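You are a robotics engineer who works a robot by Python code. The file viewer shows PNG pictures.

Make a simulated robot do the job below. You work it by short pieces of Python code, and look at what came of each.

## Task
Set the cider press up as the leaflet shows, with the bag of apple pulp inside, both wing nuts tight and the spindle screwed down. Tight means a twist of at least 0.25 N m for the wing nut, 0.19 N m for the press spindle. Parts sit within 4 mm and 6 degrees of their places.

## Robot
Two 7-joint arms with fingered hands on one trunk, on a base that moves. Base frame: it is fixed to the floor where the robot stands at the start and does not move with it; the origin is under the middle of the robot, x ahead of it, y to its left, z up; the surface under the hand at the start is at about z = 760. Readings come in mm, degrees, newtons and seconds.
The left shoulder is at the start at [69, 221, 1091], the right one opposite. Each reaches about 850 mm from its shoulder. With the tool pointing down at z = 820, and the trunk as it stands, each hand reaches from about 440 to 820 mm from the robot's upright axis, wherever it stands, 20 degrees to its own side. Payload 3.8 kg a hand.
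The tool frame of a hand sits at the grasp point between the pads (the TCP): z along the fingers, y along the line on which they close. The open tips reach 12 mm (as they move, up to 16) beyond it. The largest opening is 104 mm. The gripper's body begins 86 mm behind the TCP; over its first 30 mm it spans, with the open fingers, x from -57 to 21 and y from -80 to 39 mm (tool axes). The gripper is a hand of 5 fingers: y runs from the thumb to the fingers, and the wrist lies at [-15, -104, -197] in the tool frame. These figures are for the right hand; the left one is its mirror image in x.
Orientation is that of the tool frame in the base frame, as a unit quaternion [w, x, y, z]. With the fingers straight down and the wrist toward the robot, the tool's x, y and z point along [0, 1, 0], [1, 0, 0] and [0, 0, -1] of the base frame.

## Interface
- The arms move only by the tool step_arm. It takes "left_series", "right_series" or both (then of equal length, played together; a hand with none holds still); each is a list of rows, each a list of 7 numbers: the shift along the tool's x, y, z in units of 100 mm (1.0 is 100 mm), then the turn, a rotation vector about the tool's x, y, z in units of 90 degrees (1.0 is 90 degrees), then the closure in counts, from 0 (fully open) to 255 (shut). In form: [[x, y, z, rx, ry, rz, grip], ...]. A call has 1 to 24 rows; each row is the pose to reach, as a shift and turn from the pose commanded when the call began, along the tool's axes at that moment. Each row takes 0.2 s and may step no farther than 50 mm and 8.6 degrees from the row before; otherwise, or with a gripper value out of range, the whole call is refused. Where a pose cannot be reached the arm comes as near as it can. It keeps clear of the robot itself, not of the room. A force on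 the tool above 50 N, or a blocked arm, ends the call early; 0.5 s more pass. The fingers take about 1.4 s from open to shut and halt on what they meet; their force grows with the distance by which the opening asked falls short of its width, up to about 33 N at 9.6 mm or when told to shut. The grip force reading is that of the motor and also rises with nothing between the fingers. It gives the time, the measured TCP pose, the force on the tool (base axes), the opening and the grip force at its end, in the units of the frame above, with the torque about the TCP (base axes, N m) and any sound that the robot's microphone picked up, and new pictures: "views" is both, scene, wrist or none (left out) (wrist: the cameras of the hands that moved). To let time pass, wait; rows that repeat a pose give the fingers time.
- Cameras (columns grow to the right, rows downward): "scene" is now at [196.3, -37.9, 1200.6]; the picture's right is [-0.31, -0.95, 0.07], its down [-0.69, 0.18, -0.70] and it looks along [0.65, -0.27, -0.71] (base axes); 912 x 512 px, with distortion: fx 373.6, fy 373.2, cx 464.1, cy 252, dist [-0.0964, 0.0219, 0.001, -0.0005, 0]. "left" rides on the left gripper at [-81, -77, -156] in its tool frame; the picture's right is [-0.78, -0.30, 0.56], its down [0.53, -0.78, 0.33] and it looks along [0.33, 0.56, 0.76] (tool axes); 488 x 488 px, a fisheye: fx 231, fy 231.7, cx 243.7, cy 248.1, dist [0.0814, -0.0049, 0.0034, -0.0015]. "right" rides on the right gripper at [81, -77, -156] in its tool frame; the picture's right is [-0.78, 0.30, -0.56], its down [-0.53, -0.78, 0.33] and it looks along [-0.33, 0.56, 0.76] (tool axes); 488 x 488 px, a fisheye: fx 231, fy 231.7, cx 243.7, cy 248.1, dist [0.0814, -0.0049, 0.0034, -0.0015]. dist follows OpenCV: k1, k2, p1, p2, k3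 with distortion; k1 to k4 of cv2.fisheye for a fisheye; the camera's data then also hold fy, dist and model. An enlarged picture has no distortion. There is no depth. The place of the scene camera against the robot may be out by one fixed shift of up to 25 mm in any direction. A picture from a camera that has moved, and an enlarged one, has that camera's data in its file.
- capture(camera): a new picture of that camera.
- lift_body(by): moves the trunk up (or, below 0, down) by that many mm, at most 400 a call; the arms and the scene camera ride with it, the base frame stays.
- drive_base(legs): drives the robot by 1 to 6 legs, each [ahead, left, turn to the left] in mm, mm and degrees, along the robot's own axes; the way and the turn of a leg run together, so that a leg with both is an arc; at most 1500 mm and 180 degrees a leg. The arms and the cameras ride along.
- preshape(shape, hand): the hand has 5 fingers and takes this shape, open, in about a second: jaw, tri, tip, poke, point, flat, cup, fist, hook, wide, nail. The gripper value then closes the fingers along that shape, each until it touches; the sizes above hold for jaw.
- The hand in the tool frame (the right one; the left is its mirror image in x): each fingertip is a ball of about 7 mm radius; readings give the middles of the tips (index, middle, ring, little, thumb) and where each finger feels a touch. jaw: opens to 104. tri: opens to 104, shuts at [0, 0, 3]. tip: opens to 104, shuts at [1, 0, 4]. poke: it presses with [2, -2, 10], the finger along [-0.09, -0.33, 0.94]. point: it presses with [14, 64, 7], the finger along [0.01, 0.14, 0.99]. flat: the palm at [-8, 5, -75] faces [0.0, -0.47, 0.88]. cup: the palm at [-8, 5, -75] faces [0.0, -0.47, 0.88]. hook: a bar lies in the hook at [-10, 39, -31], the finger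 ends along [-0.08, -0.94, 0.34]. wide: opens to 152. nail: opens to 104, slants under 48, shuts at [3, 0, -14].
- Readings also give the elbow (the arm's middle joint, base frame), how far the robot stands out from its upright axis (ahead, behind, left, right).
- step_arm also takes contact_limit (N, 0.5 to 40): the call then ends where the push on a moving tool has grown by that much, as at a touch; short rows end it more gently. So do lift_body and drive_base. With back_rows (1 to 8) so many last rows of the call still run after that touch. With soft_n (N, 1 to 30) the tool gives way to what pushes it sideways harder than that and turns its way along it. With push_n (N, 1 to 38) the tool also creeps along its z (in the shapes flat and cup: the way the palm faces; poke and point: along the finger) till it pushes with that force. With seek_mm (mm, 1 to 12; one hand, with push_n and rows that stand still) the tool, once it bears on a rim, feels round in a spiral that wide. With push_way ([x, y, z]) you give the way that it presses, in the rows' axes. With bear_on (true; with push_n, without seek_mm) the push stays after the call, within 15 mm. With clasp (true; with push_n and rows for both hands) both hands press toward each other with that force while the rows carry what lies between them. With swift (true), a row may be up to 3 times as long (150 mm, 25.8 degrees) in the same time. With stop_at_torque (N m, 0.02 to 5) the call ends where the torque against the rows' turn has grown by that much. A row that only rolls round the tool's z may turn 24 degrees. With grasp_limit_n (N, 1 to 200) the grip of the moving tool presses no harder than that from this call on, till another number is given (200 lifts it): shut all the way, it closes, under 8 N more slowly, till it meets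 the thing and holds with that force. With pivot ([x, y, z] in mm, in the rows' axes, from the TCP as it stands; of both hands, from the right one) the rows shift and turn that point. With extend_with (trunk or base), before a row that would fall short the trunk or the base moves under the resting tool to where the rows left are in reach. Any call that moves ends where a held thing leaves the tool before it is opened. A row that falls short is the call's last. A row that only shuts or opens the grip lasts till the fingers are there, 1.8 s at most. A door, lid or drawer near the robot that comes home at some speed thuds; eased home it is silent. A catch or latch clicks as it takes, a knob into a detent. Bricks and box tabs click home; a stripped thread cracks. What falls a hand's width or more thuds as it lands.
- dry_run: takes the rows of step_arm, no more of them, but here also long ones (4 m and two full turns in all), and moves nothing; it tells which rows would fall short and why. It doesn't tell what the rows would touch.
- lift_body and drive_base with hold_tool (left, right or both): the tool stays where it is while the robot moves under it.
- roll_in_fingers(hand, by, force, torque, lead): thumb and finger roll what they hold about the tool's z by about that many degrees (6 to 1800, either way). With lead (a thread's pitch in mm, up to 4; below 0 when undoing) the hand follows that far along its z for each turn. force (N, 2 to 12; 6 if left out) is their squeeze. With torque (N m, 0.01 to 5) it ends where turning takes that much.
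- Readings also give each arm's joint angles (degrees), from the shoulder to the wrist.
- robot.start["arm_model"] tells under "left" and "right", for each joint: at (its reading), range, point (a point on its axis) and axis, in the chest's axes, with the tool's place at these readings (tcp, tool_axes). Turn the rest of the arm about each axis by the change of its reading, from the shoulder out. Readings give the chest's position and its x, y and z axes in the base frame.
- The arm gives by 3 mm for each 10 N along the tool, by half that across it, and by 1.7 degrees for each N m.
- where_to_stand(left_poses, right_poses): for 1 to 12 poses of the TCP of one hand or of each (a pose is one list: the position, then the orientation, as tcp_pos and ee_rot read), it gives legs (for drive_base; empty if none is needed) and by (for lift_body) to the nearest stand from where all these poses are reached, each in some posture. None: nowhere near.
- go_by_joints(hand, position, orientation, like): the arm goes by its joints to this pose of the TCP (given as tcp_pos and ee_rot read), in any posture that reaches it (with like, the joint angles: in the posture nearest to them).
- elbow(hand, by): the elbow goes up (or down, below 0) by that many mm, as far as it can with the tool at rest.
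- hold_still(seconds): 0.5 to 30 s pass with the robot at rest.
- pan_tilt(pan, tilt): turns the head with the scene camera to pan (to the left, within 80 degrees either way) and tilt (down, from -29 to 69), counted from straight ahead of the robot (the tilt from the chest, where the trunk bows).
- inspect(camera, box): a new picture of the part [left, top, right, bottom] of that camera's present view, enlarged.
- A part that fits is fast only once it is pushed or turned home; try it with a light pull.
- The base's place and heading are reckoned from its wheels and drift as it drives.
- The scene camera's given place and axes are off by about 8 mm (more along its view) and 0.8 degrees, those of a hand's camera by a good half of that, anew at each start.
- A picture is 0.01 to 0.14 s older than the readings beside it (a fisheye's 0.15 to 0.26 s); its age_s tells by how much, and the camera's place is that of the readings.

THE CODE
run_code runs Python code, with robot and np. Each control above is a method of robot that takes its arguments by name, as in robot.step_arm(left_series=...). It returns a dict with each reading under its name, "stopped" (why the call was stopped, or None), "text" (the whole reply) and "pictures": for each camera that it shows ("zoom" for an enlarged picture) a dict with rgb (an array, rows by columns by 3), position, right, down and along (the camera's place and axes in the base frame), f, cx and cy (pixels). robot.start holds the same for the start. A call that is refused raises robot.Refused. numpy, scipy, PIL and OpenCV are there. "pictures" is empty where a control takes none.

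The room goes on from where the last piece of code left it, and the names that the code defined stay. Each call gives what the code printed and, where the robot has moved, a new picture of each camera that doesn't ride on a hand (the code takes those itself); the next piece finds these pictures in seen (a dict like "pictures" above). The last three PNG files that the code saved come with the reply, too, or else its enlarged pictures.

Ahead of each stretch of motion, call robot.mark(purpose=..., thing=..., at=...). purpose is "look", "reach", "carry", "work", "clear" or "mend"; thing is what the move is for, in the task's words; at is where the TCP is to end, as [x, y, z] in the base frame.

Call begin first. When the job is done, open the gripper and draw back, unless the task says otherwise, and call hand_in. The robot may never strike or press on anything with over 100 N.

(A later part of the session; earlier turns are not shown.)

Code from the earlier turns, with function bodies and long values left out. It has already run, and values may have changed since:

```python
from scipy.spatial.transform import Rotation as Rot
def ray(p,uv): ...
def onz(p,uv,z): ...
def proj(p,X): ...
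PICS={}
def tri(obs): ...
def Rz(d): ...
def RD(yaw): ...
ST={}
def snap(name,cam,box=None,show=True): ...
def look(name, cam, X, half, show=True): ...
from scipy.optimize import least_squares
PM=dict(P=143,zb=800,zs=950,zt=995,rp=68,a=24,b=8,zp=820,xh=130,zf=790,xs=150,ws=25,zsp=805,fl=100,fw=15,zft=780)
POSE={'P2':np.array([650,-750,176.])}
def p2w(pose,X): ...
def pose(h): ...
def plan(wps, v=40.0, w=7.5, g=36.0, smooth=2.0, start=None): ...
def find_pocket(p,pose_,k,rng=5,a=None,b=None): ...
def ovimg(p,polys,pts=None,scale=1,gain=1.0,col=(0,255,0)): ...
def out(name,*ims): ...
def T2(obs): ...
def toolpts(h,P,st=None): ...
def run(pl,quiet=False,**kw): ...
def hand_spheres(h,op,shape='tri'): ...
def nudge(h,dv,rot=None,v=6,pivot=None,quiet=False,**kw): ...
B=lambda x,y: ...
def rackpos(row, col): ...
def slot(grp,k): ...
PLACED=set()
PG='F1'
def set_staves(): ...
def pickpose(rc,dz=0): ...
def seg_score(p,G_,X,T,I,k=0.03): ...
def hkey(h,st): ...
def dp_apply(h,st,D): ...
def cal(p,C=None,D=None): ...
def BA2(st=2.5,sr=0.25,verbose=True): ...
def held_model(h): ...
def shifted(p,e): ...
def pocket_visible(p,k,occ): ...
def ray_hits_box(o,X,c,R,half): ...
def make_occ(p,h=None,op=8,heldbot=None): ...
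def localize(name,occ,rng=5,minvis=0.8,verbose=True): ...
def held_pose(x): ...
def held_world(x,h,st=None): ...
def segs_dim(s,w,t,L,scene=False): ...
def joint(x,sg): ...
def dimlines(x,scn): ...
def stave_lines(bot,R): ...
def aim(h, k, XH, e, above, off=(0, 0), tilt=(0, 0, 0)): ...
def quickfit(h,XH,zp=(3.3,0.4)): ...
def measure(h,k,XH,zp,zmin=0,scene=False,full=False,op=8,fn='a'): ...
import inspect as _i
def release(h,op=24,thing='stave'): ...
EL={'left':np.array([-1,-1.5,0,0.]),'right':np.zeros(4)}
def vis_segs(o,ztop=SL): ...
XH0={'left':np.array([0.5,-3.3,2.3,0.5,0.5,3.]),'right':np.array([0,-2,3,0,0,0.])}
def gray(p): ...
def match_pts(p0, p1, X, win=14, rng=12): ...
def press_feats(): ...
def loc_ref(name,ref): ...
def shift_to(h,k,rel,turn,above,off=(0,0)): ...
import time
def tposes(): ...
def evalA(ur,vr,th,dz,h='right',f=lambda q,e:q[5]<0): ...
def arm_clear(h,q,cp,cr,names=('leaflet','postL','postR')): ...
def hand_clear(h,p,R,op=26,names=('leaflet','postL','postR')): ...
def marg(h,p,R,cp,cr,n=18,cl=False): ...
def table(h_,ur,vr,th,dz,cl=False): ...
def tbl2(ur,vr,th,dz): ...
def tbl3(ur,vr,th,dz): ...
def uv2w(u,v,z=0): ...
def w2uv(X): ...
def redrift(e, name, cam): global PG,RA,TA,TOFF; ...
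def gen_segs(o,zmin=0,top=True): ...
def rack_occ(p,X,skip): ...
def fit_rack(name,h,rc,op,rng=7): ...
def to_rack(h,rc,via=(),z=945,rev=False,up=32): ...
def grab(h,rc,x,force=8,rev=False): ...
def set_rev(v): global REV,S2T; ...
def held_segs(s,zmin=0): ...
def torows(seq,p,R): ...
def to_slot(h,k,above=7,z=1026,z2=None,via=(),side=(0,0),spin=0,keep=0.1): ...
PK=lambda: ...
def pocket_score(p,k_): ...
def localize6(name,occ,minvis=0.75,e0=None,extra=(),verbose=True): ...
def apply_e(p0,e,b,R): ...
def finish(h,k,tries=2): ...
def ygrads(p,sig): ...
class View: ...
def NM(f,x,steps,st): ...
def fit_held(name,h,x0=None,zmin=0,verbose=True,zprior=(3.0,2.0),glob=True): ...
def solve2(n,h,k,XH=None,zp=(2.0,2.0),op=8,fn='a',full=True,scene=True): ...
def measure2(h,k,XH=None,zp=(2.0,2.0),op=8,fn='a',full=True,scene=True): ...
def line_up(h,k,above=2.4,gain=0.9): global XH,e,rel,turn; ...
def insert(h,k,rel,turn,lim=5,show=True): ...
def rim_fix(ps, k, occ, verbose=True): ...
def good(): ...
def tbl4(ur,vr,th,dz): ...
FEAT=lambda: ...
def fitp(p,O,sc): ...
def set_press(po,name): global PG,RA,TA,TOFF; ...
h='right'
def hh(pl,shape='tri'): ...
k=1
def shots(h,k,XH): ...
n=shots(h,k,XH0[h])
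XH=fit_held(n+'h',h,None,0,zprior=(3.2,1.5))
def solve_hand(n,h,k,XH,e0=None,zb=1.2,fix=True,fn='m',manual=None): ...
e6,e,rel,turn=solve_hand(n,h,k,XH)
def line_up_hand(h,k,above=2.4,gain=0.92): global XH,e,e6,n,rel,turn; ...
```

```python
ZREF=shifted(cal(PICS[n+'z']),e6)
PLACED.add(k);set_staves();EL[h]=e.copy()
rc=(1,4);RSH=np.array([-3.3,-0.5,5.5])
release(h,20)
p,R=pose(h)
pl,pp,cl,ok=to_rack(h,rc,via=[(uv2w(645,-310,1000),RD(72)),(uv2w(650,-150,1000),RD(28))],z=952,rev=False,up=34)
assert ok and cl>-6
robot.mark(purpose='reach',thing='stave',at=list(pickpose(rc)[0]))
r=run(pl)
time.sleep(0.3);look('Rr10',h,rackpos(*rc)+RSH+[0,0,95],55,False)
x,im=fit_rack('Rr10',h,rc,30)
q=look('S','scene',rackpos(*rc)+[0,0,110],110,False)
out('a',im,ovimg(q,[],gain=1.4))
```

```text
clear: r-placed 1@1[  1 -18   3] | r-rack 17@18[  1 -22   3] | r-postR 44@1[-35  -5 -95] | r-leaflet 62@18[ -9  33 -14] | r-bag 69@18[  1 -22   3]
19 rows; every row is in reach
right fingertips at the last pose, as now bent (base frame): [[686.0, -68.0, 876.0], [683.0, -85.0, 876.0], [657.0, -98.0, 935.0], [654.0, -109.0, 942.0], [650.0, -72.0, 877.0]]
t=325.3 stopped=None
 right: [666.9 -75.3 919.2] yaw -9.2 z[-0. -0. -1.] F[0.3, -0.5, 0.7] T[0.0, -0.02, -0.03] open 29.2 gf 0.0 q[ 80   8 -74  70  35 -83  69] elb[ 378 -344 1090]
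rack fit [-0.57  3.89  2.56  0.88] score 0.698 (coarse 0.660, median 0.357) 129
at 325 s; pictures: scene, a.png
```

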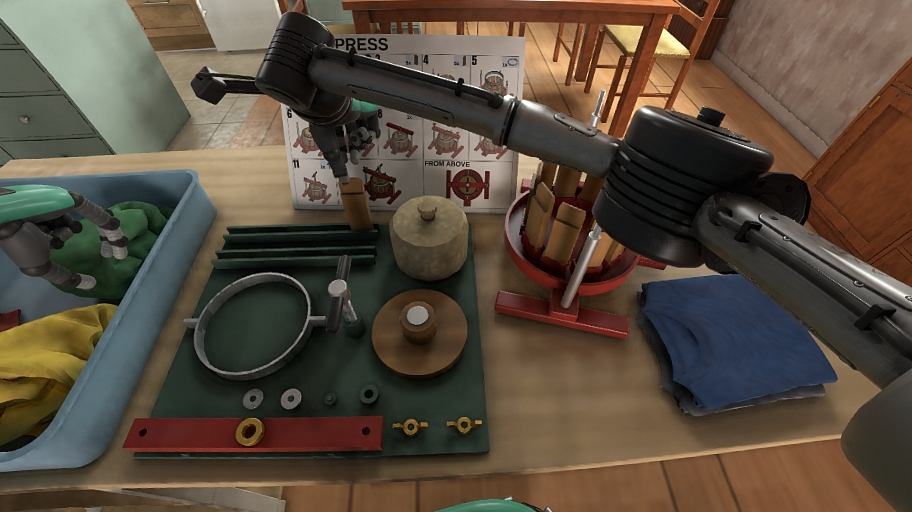

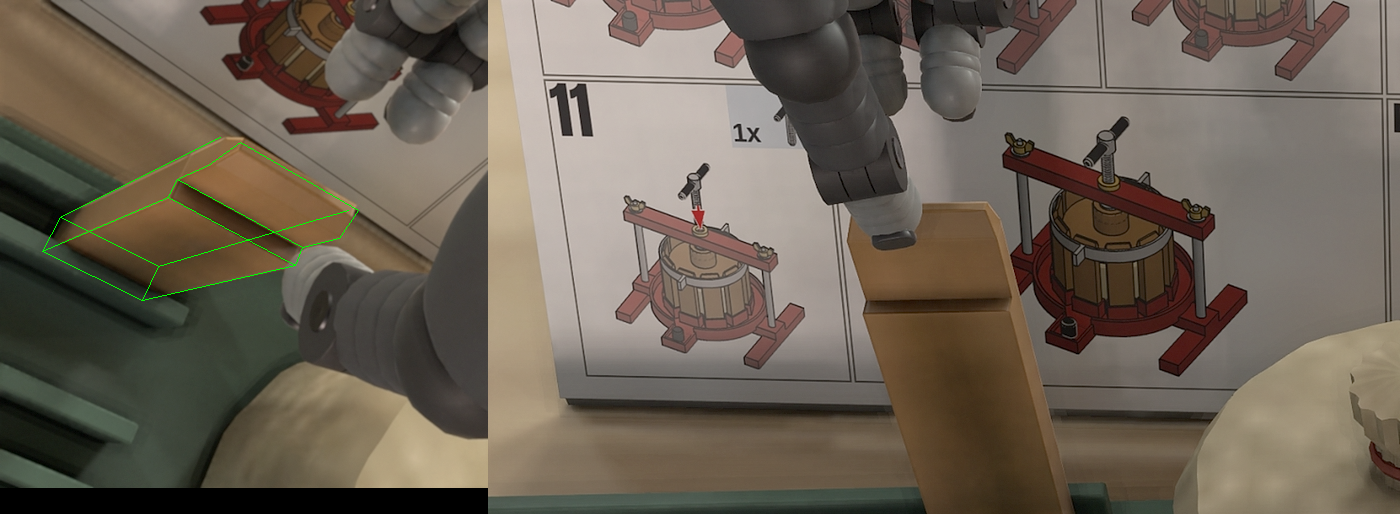

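```python
grab(h,rc,x+[0.6,-0.6,-2.0,0])
k=0;XH0['right']=np.array([1.8,-3.8,2.6,1.5,0.2,1.5]);EL['right']=np.array([0,1.5,0,0.])
pl,t,cl,ok=to_slot(h,k,above=8,z=1000,z2=1052,via=[(uv2w(650,-90,1040),RD(22)),(uv2w(630,-230,1060),RD(48))],side=(-14,0),spin=10,keep=0.05)
assert ok and cl>5
robot.mark(purpose='carry',thing='stave',at=list(t[0]))
r=run(pl);print(ST['right_fingertips'])
n=shots(h,k,XH0[h]);XH=fit_held(n+'h',h,None,0,zprior=(2.5,1.5))
e6,e,rel,turn=solve_hand(n,h,k,XH,[0,1.5,0,0,0,0])
```

```text
t 328.1 gf 8.0 [8.6, 7.4, 4.3] [-8.1, 6.4, 5.1] [0.3, -9.6, 3.2] [[9.4, 3.0, 3.7], [-8.6, 2.2, 3.8], None, None, [0.1, -5.4, 3.1]] [0.4, -0.5, 0.2]
clear: r-placed 7@20[-12  -2 107] | r-bag 25@7[-12  -2 107] | r-cloth 45@20[ 12  -2 107] | r-leaflet 58@1[-42  32 -40] | r-postR 85@20[-42  32 -40]
20 rows; every row is in reach
right fingertips at the last pose, as now bent (base frame): [[536.0, -470.0, 909.0], [551.0, -477.0, 909.0], [560.0, -498.0, 973.0], [570.0, -503.0, 979.0], [537.0, -490.0, 910.0]]
t=332.2 stopped=None
 right: [ 540.9 -481.2  944.2] yaw 65.8 z[ 0.01  0.02 -1.  ] F[-0.6, 0.1, -0.4] T[0.01, 0.01, -0.02] open 1.1 gf 8.4 q[ 54  77 -44  89 113 -72 -60] elb[ 182 -612 1126]
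 {'right_touch': [[9.0, 2.9, 4.3], [-8.0, 1.1, 4.0], None, None, [-0.2, -5.3, 3.5]]}
[[8.1, 8.2, 4.6], [-8.9, 7.6, 4.2], [-25.5, -4.3, -66.3], [-37.0, -4.9, -70.9], [0.3, -9.6, 3.2]]
held [-0.73 -4.88  2.08  2.21 -0.67  2.79] score 0.737
e6 [0.  1.5 0.  0.  0.  0. ] >> rel [-4.07 -3.37  7.37] turn [-0.84  0.86 -1.29]
at 332 s; pictures: scene, m.png
```

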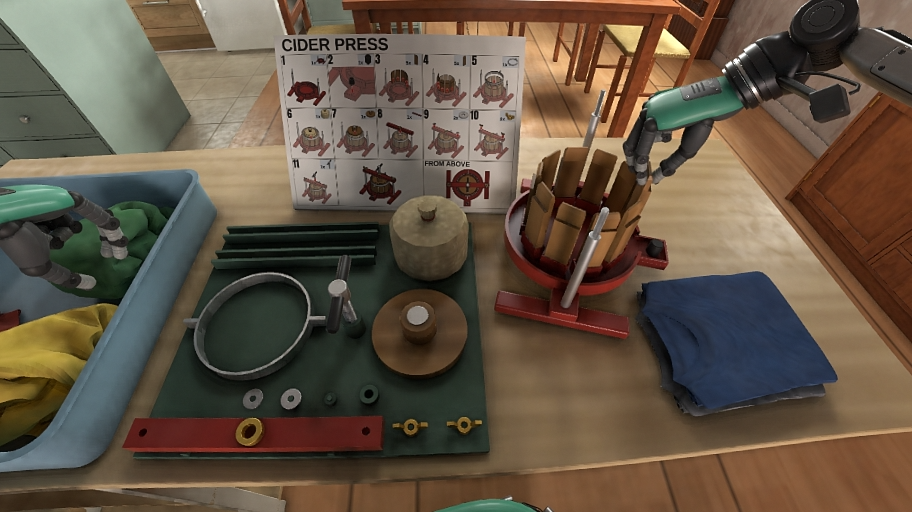

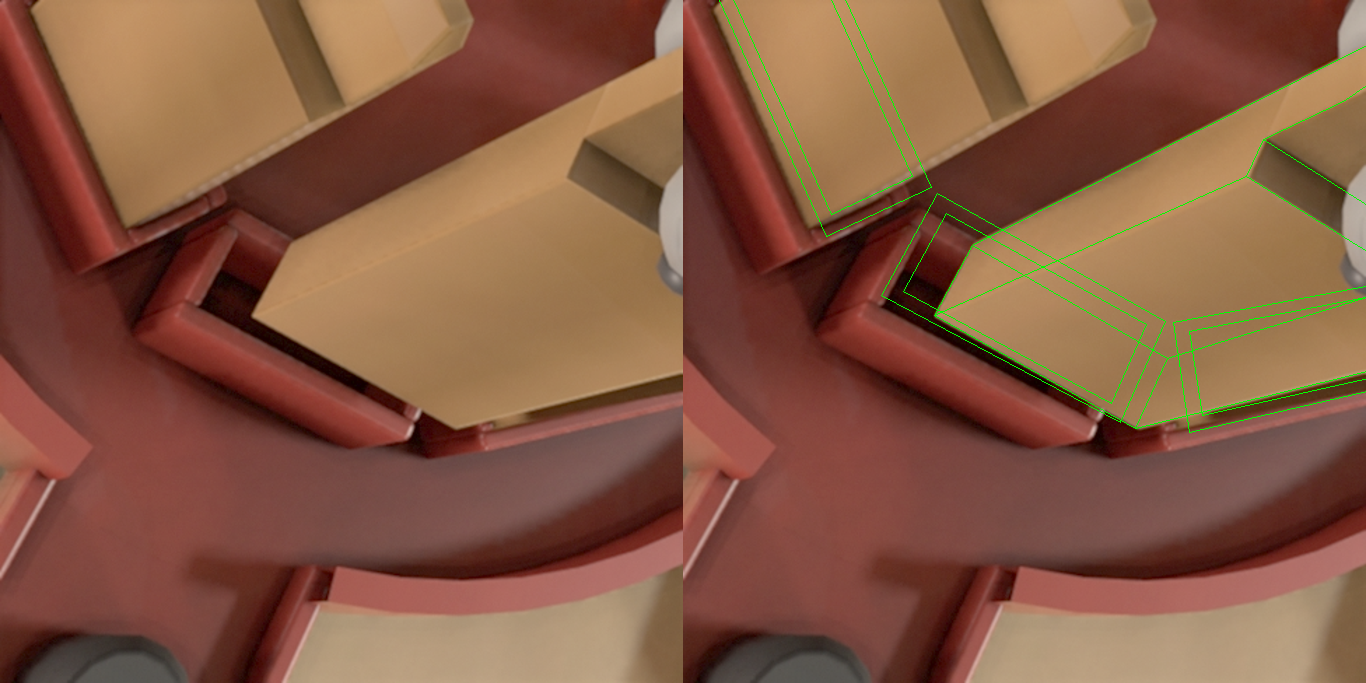

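```python
c,y=slot(PG,k);Y=Rz(y);OP=[c+Y@[-6.6,18.6,0],c+Y@[6.6,18.6,0],c+Y@[-6.6,-18.6,0]]
print(proj(shifted(cal(PICS[n+'z']),e6),np.array(OP))*1.4)
man=lambda U:[(X,(np.array(u)+0.5)/1.4-0.5) for X,u in zip(OP,U)]
e6,e,rel,turn=solve_hand(n,h,k,XH,e6,manual=man([(197,305),(238,228),(405,416)]))
```

```text
[[220.46 291.59]
 [262.97 212.87]
 [428.47 402.88]]
e6 [ 1.57  2.65  1.35 -0.12  0.18 -0.27] >> rel [-1.2  -5.22  9.33] turn [-1.    0.58 -1.41]
at 332 s; pictures: m.png
```

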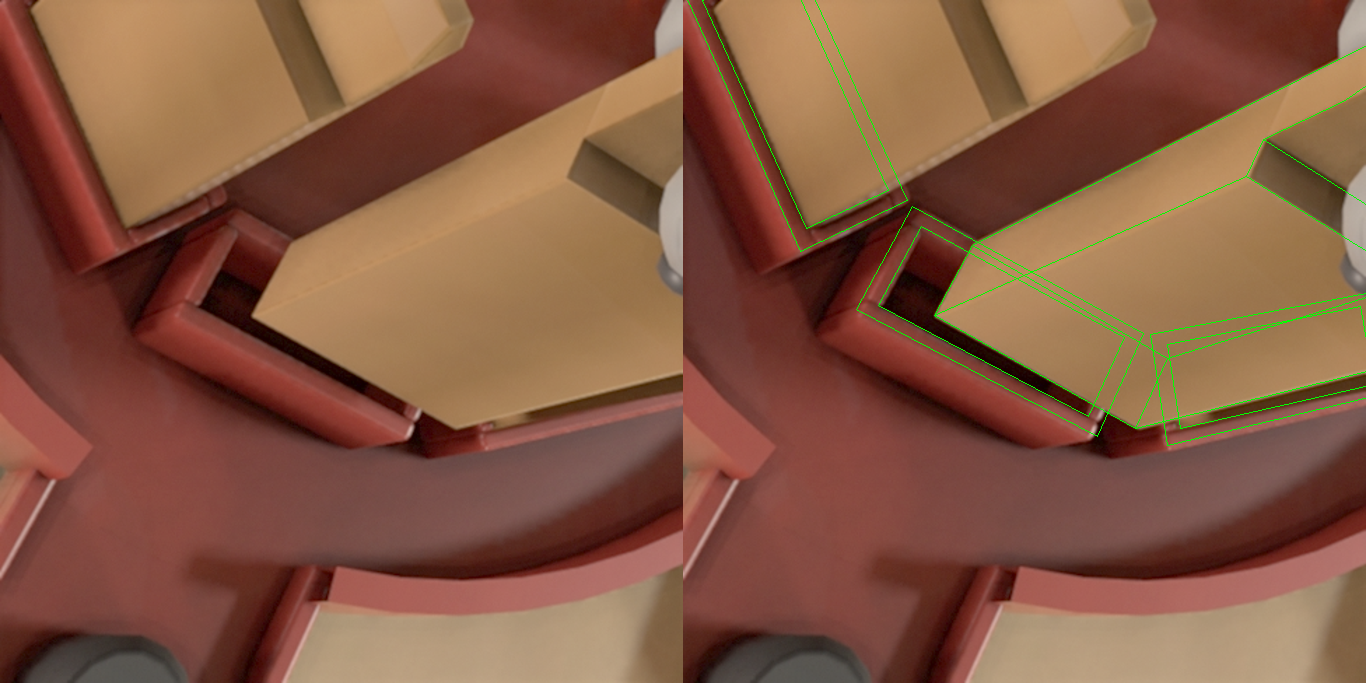

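```python
ZREF=shifted(cal(PICS[n+'z']),e6)
ZP=np.array([onz(ZREF,np.array(u)/1.4,z_) for u,z_ in(((165,312),820),((110,250),820),((215,203),824),((395,440),822),((480,445),822),((75,462),824),((325,585),824),((142,330),806))])
rel=np.array([-1.0,-5.4,8.6])
t=shift_to(h,k,rel*[.95,.95,1],turn,2.4)
robot.mark(purpose='carry',thing='stave',at=list(t[0]))
r=run(plan([{h:t}],v=6,w=3,smooth=1),quiet=True)
def remeasure():
    global n,XH,e6,e,rel,turn
    n=shots(h,k,XH);XH=fit_held(n+'h',h,XH,0,zprior=(XH[2],0.7),glob=False)
    O=match_pts(ZREF,shifted(cal(PICS[n+'z']),e6),ZP,win=12,rng=16);print(len(O),'matched')
    e6,e,rel,turn=solve_hand(n,h,k,XH,e6,manual=O,zb=1.6)
remeasure();print(good())
```

```text
held [-2.06 -7.02  2.2   1.73 -0.91  1.55] score 0.725
8 matched
e6 [ 2.72  3.23 -2.   -0.41 -0.05  0.26] >> rel [-2.74 -1.18  2.37] turn [-0.99  0.51  0.94]
False
at 333 s; pictures: scene, m.png
```

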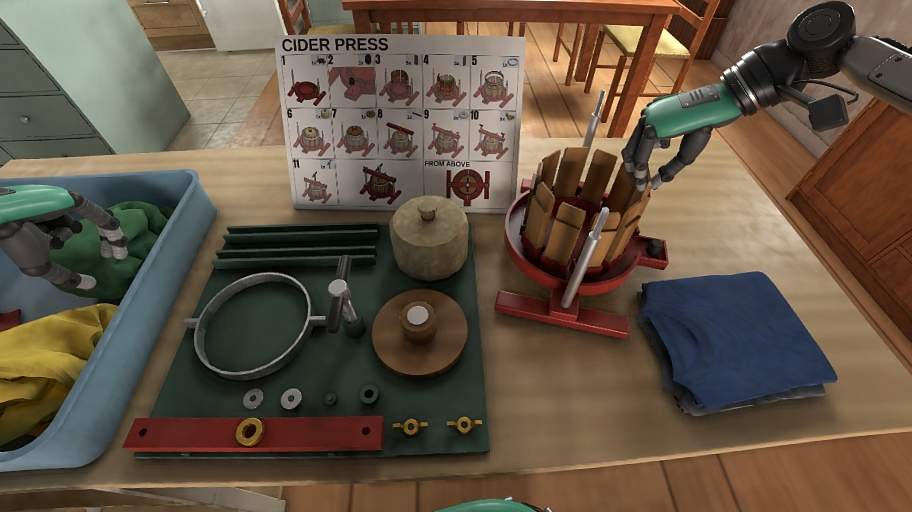

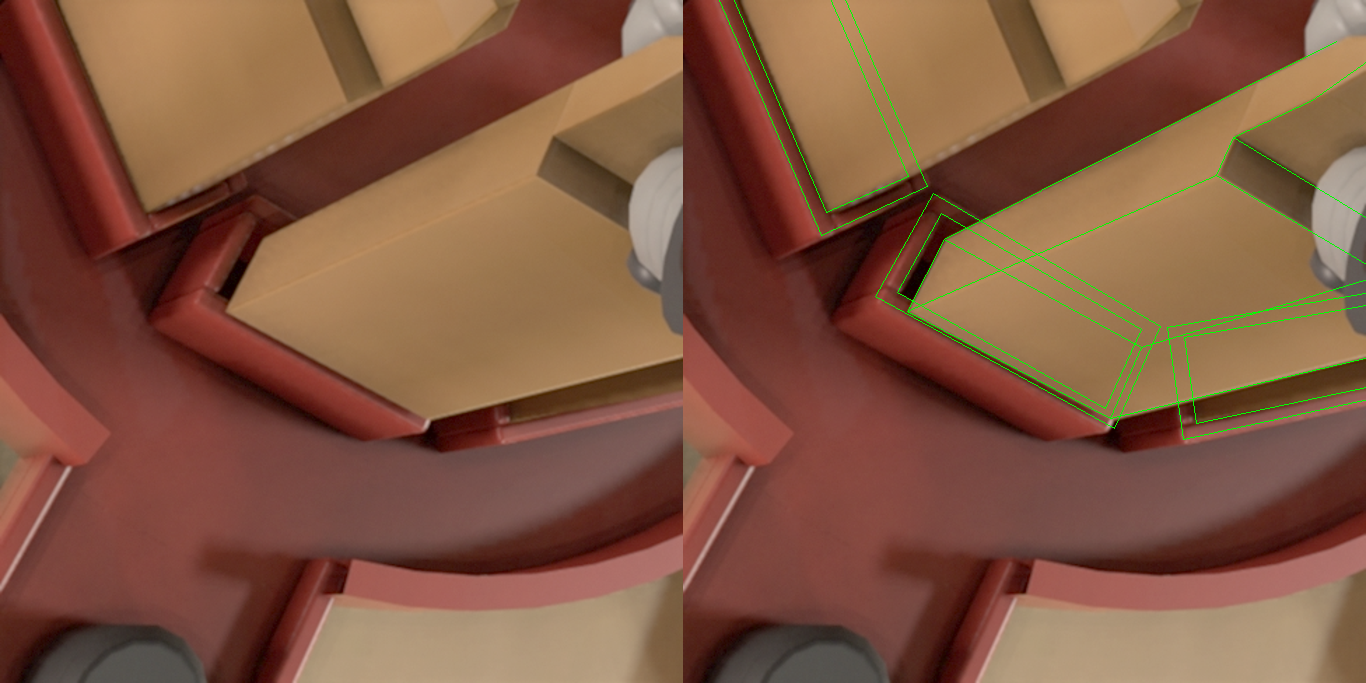

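```python
t=shift_to(h,k,rel*[.95,.95,1],turn,2.2)
robot.mark(purpose='carry',thing='stave',at=list(t[0]))
r=run(plan([{h:t}],v=6,w=3,smooth=1),quiet=True)
remeasure();print(good())
if good(): dep=insert(h,k,rel*[0.6,0.6,1],turn*[1,1,0])
```

```text
held [-1.18 -4.57  2.13  2.53 -1.2   1.5 ] score 0.725
8 matched
e6 [ 2.57  0.38 -2.19 -0.04 -0.09  0.22] >> rel [-2.12 -1.63  0.32] turn [-1.27  1.45  1.24]
False
at 334 s; pictures: scene, m.png
```

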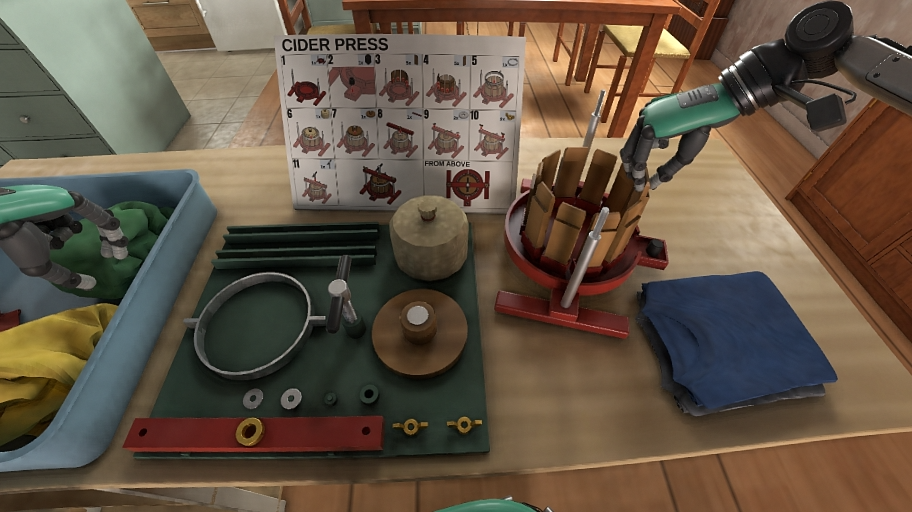

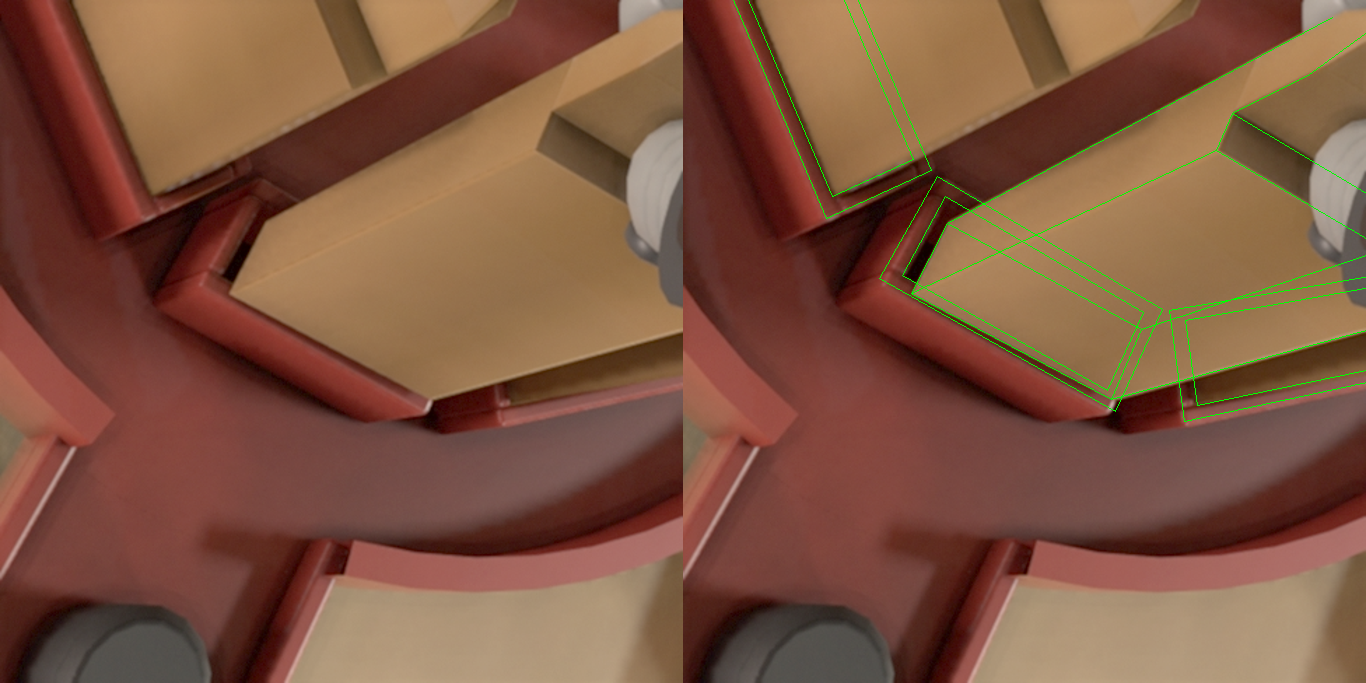

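```python
dv=Rz(slot(PG,k)[1])@np.array([0.9,1.2,2.6])
robot.mark(purpose='carry',thing='stave',at=list(pose(h)[0]+dv))
r=nudge(h,dv,quiet=True)
remeasure();print(good())
if good(): dep=insert(h,k,rel*[0.6,0.6,1],turn*[1,1,0])
```

```text
held [-2.04 -3.75  1.83  2.5  -0.73  1.56] score 0.724
7 matched
e6 [ 2.61  1.71 -3.29 -0.06  0.    0.44] >> rel [0.24 0.99 0.17] turn [-0.54  1.33  1.17]
False
at 335 s; pictures: scene, m.png
```

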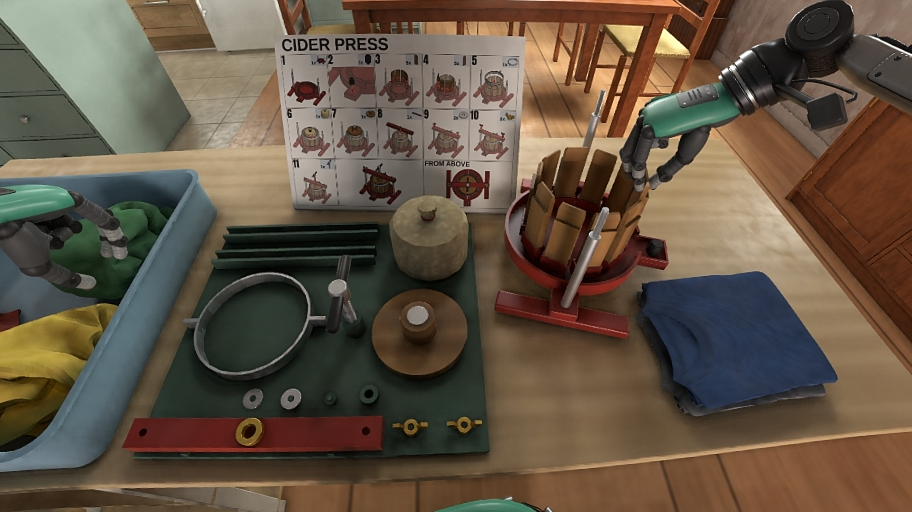

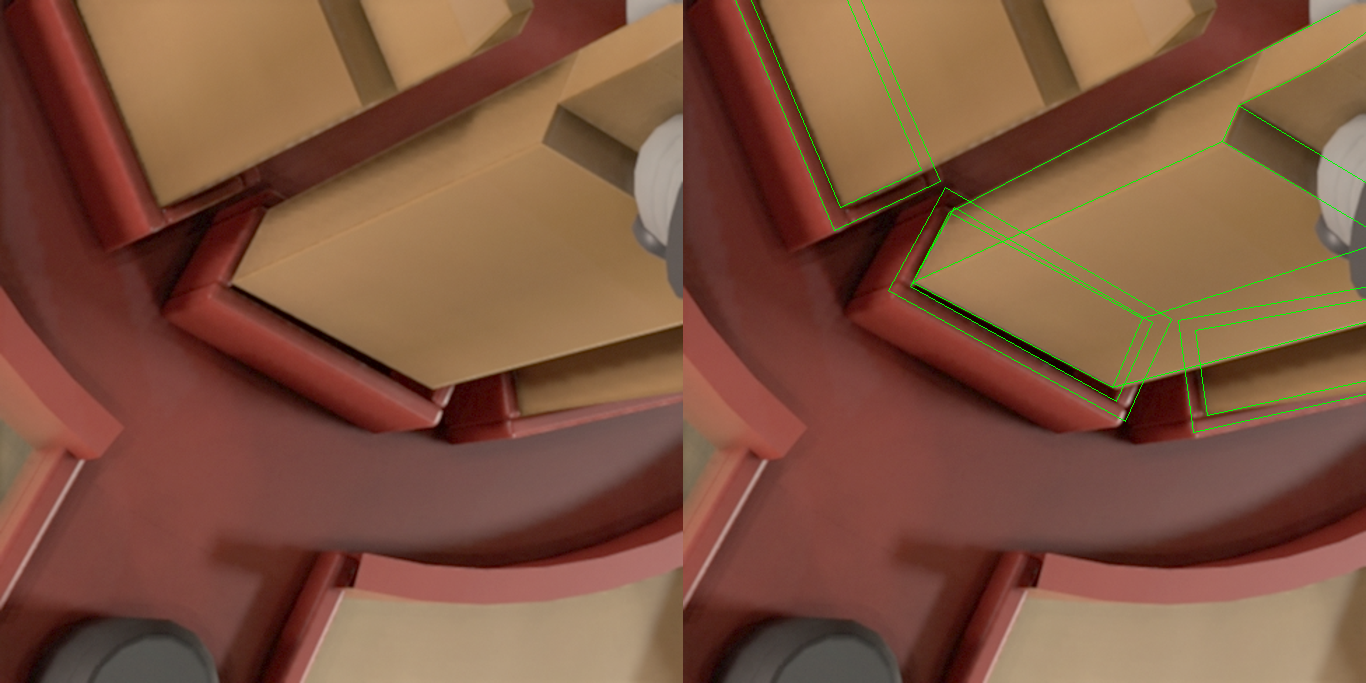

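```python
dep=insert(h,k,np.array([0.1,0.8,1.4]),turn*[1,1,0])
```

```text
t=337.1 stopped=stopped in row 9 (right hand): the force on the tool changed by as much as was asked; the commanded pose now lies on the row's line, as far along as the tool got
 right: [ 537.2 -476.6  914.9] yaw 67.0 z[ 0.01  0.02 -1.  ] F[0.4, 0.0, -1.9] T[0.0, 0.02, 0.0] open 1.1 gf 7.7 q[ 55  77 -50  89 115 -69 -63] elb[ 179 -613 1120]
 {'right_touch': [[8.4, 2.8, 4.1], [-9.7, 1.5, 3.8], None, None, [-0.6, -4.8, 3.2]]}
depth 24.9
at 337 s; pictures: scene, a.png
```

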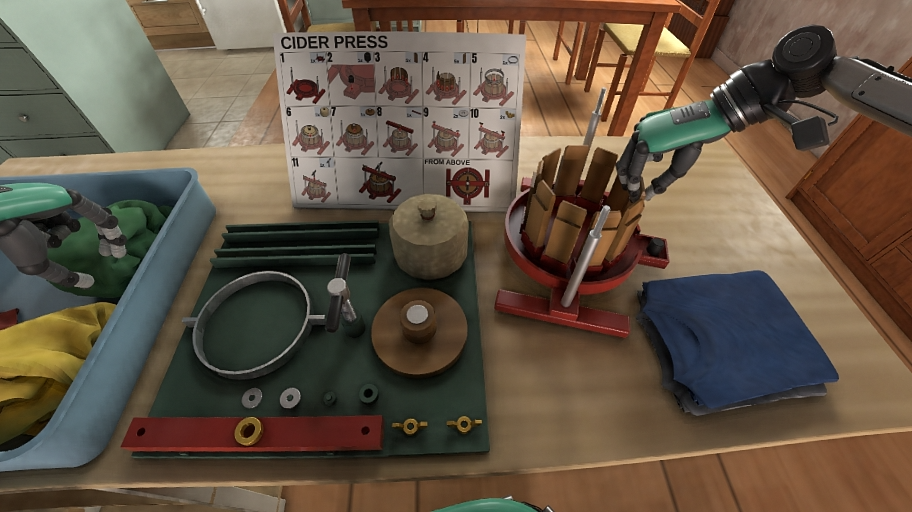

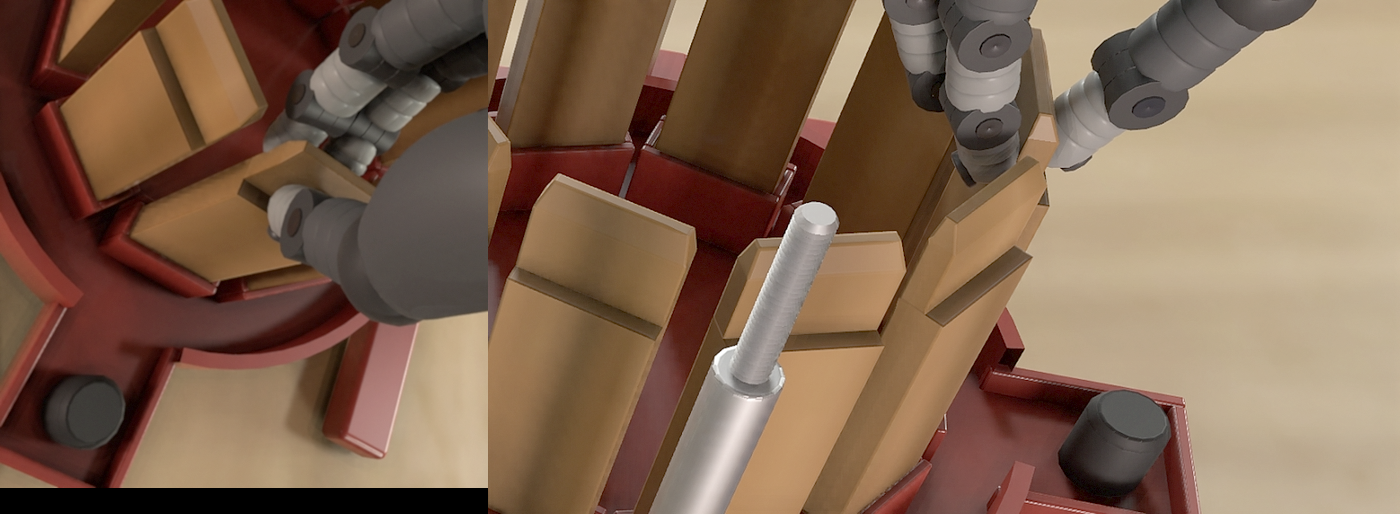

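```python
PLACED.add(0);set_staves()
snap('lf5','scene',[470,48,526,108],False);snap('lfA','scene',[418,152,522,210],False)
out('a',ovimg(PICS['lf5'],[],gain=1.2),ovimg(PICS['lfA'],[],gain=1.2))
look('L70',"left",uv2w(490,170,790),170,False);look('S70','scene',uv2w(490,190,800),260,False)
out('b',ovimg(cal(PICS['L70']),[],scale=2,gain=1.3));out('c',ovimg(cal(PICS['S70']),[],scale=1.5,gain=1.3))
```

```text
at 337 s; pictures: a.png, b.png, c.png
```

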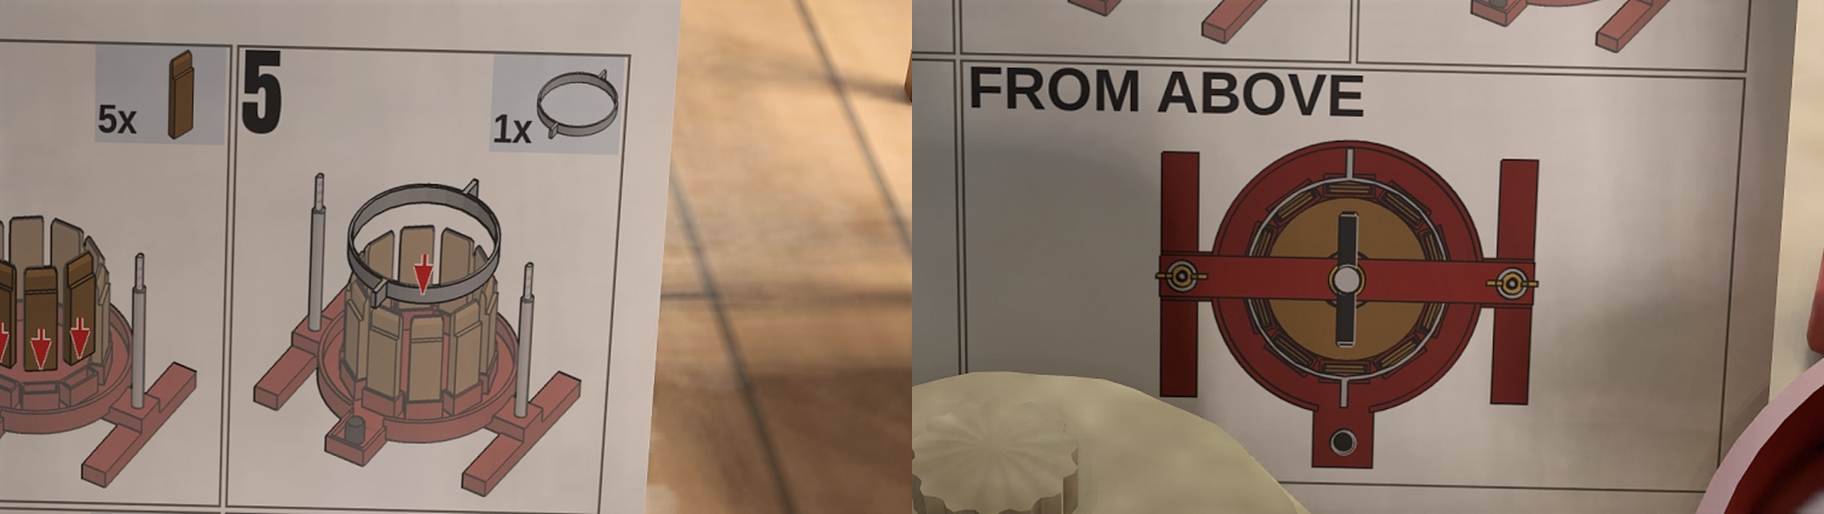

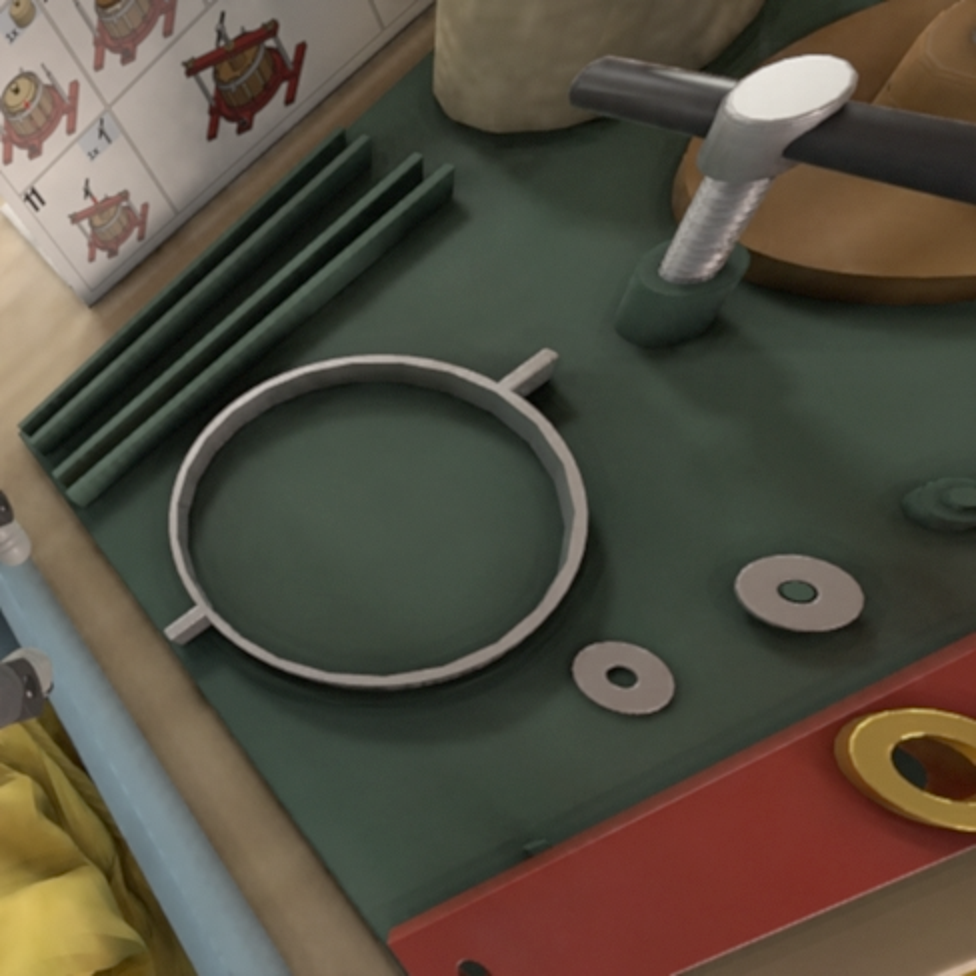

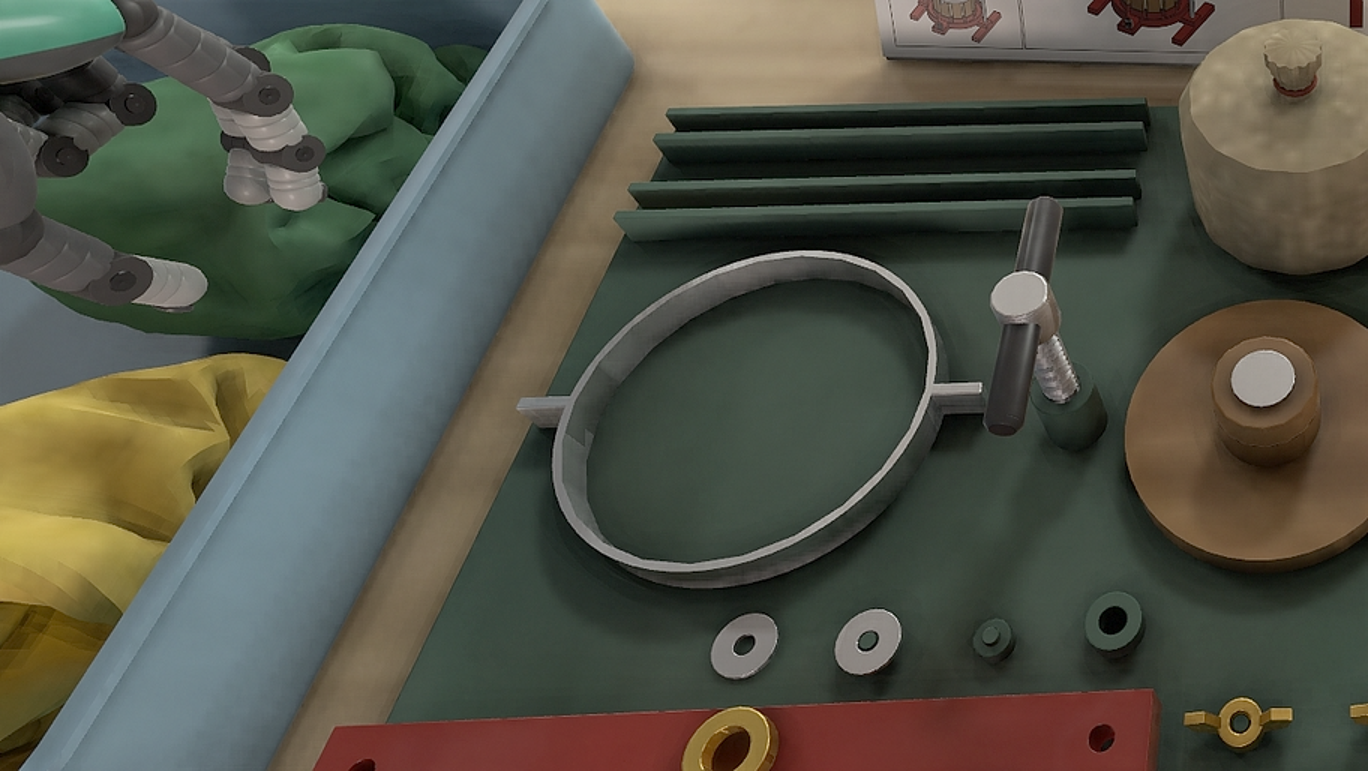

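```python
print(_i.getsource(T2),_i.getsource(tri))
pl_=cal(PICS['L70']);ps_=cal(PICS['S70'])
def tr(a,b): 
    o1=pl_['position'];o2=ps_['position'];d1=ray(pl_,np.array(a)/2.).ravel();d2=ray(ps_,np.array(b)/1.5).ravel()
    t=np.linalg.lstsq(np.c_[d1,-d2],o2-o1,rcond=None)[0];X1=o1+d1*t[0];X2=o2+d2*t[1];return np.round(w2uv((X1+X2)/2),1),round(np.linalg.norm(X1-X2),1)
for nm,a,b in[('lugR tip',(551,352),(981,388)),('lugR root',(506,386),(938,390)),('lugL tip',(171,636),(518,404)),('lugL root',(206,611),(568,402)),('hub',(792,91),(1020,293)),('w1',(622,677),(745,645)),('w2',(798,592),(868,641)),('brass',(935,767),(730,745))]: print(nm,tr(a,b))
for u in[(520,0),(380,200),(160,560),(20,770)]: print('tub rim',[np.round(w2uv(onz(ps_,np.array(u)/1.5,z))) for z in(840,860,880)])
for u in[(0,590),(100,790),(200,970)]: print('tub rim L',[np.round(w2uv(onz(pl_,np.array(u)/2,z))) for z in(840,860,880)])
for u in[(630,70),(480,370),(280,750)]: print('tub foot',np.round(w2uv(onz(ps_,np.array(u)/1.5,765))))
for u in[(30,560),(150,760),(285,970)]: print('tub outer L',[np.round(w2uv(onz(pl_,np.array(u)/2,z))) for z in(765,840)])
```

```text
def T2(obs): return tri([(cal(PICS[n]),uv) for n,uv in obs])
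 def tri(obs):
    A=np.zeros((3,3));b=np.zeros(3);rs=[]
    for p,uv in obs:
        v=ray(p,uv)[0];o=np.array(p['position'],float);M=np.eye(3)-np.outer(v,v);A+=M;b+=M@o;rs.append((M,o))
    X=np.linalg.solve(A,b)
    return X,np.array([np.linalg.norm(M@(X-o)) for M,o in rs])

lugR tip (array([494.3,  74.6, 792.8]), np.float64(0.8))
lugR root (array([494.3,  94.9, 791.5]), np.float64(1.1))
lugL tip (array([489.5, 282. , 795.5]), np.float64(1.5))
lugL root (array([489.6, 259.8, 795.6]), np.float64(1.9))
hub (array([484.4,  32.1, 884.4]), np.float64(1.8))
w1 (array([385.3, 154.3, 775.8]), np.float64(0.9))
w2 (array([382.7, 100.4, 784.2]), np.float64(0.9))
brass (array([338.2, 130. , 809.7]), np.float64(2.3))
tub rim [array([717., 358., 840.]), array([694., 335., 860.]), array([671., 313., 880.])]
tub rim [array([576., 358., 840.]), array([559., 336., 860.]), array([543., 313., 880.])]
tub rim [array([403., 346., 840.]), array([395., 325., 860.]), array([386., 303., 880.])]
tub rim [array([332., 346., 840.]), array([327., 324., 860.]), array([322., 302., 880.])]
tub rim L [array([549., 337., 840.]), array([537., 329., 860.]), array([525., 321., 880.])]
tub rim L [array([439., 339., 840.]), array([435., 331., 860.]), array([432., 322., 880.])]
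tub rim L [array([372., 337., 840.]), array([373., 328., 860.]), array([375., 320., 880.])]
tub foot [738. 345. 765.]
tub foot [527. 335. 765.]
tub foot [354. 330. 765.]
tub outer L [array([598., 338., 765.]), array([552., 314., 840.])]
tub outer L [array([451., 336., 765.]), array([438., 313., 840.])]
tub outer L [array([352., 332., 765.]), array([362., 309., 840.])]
at 337 s; pictures: none, as the robot has not moved
```

```python
def sph_ov(p,h,S,st=None,**kw):
    C=toolpts(h,S[:,:3],st or ST);L=[]
    for c,r_ in zip(C,S[:,3]):
        v=c-p['position'];v/=np.linalg.norm(v);a=np.cross(v,[0,0,1]);a/=np.linalg.norm(a);b=np.cross(v,a);t=np.linspace(0,2*np.pi,17)[:,None];L.append(c+r_*(np.cos(t)*a+np.sin(t)*b))
    return ovimg(p,L,**kw)
q=cal(look('S','scene',toolpts('right',np.array([[20,-60,-110.]]),ST)[0],230,False))
out('a',ovimg(q,[],gain=1.4,scale=1.4));out('b',sph_ov(q,'right',hand_spheres('right',4),gain=1.4,scale=1.4))
q=cal(look('t','left',toolpts('right',np.array([[20,-60,-110.]]),ST)[0],200,False))
out('c',ovimg(q,[],gain=1.4,scale=1.4),sph_ov(q,'right',hand_spheres('right',4),gain=1.4,scale=1.4))
```

```text
Traceback (most recent call last):
  File "code211", line 8, in <module>
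    q=cal(look('t','left',toolpts('right',np.array([[20,-60,-110.]]),ST)[0],200,False))
          ~~~~^^^^^^^^^^^^^^^^^^^^^^^^^^^^^^^^^^^^^^^^^^^^^^^^^^^^^^^^^^^^^^^^^^^^^^^^
  File "code19", line 19, in look
    return snap(name,cam,box,show)
  File "code19", line 6, in snap
    r=robot.inspect(camera=cam,box=[float(b) for b in box]); p=dict(r['pictures']['zoom'])
Refused: -5.245751248840023 is not a number from 0 to 488
at 337 s; pictures: a.png, b.png
```

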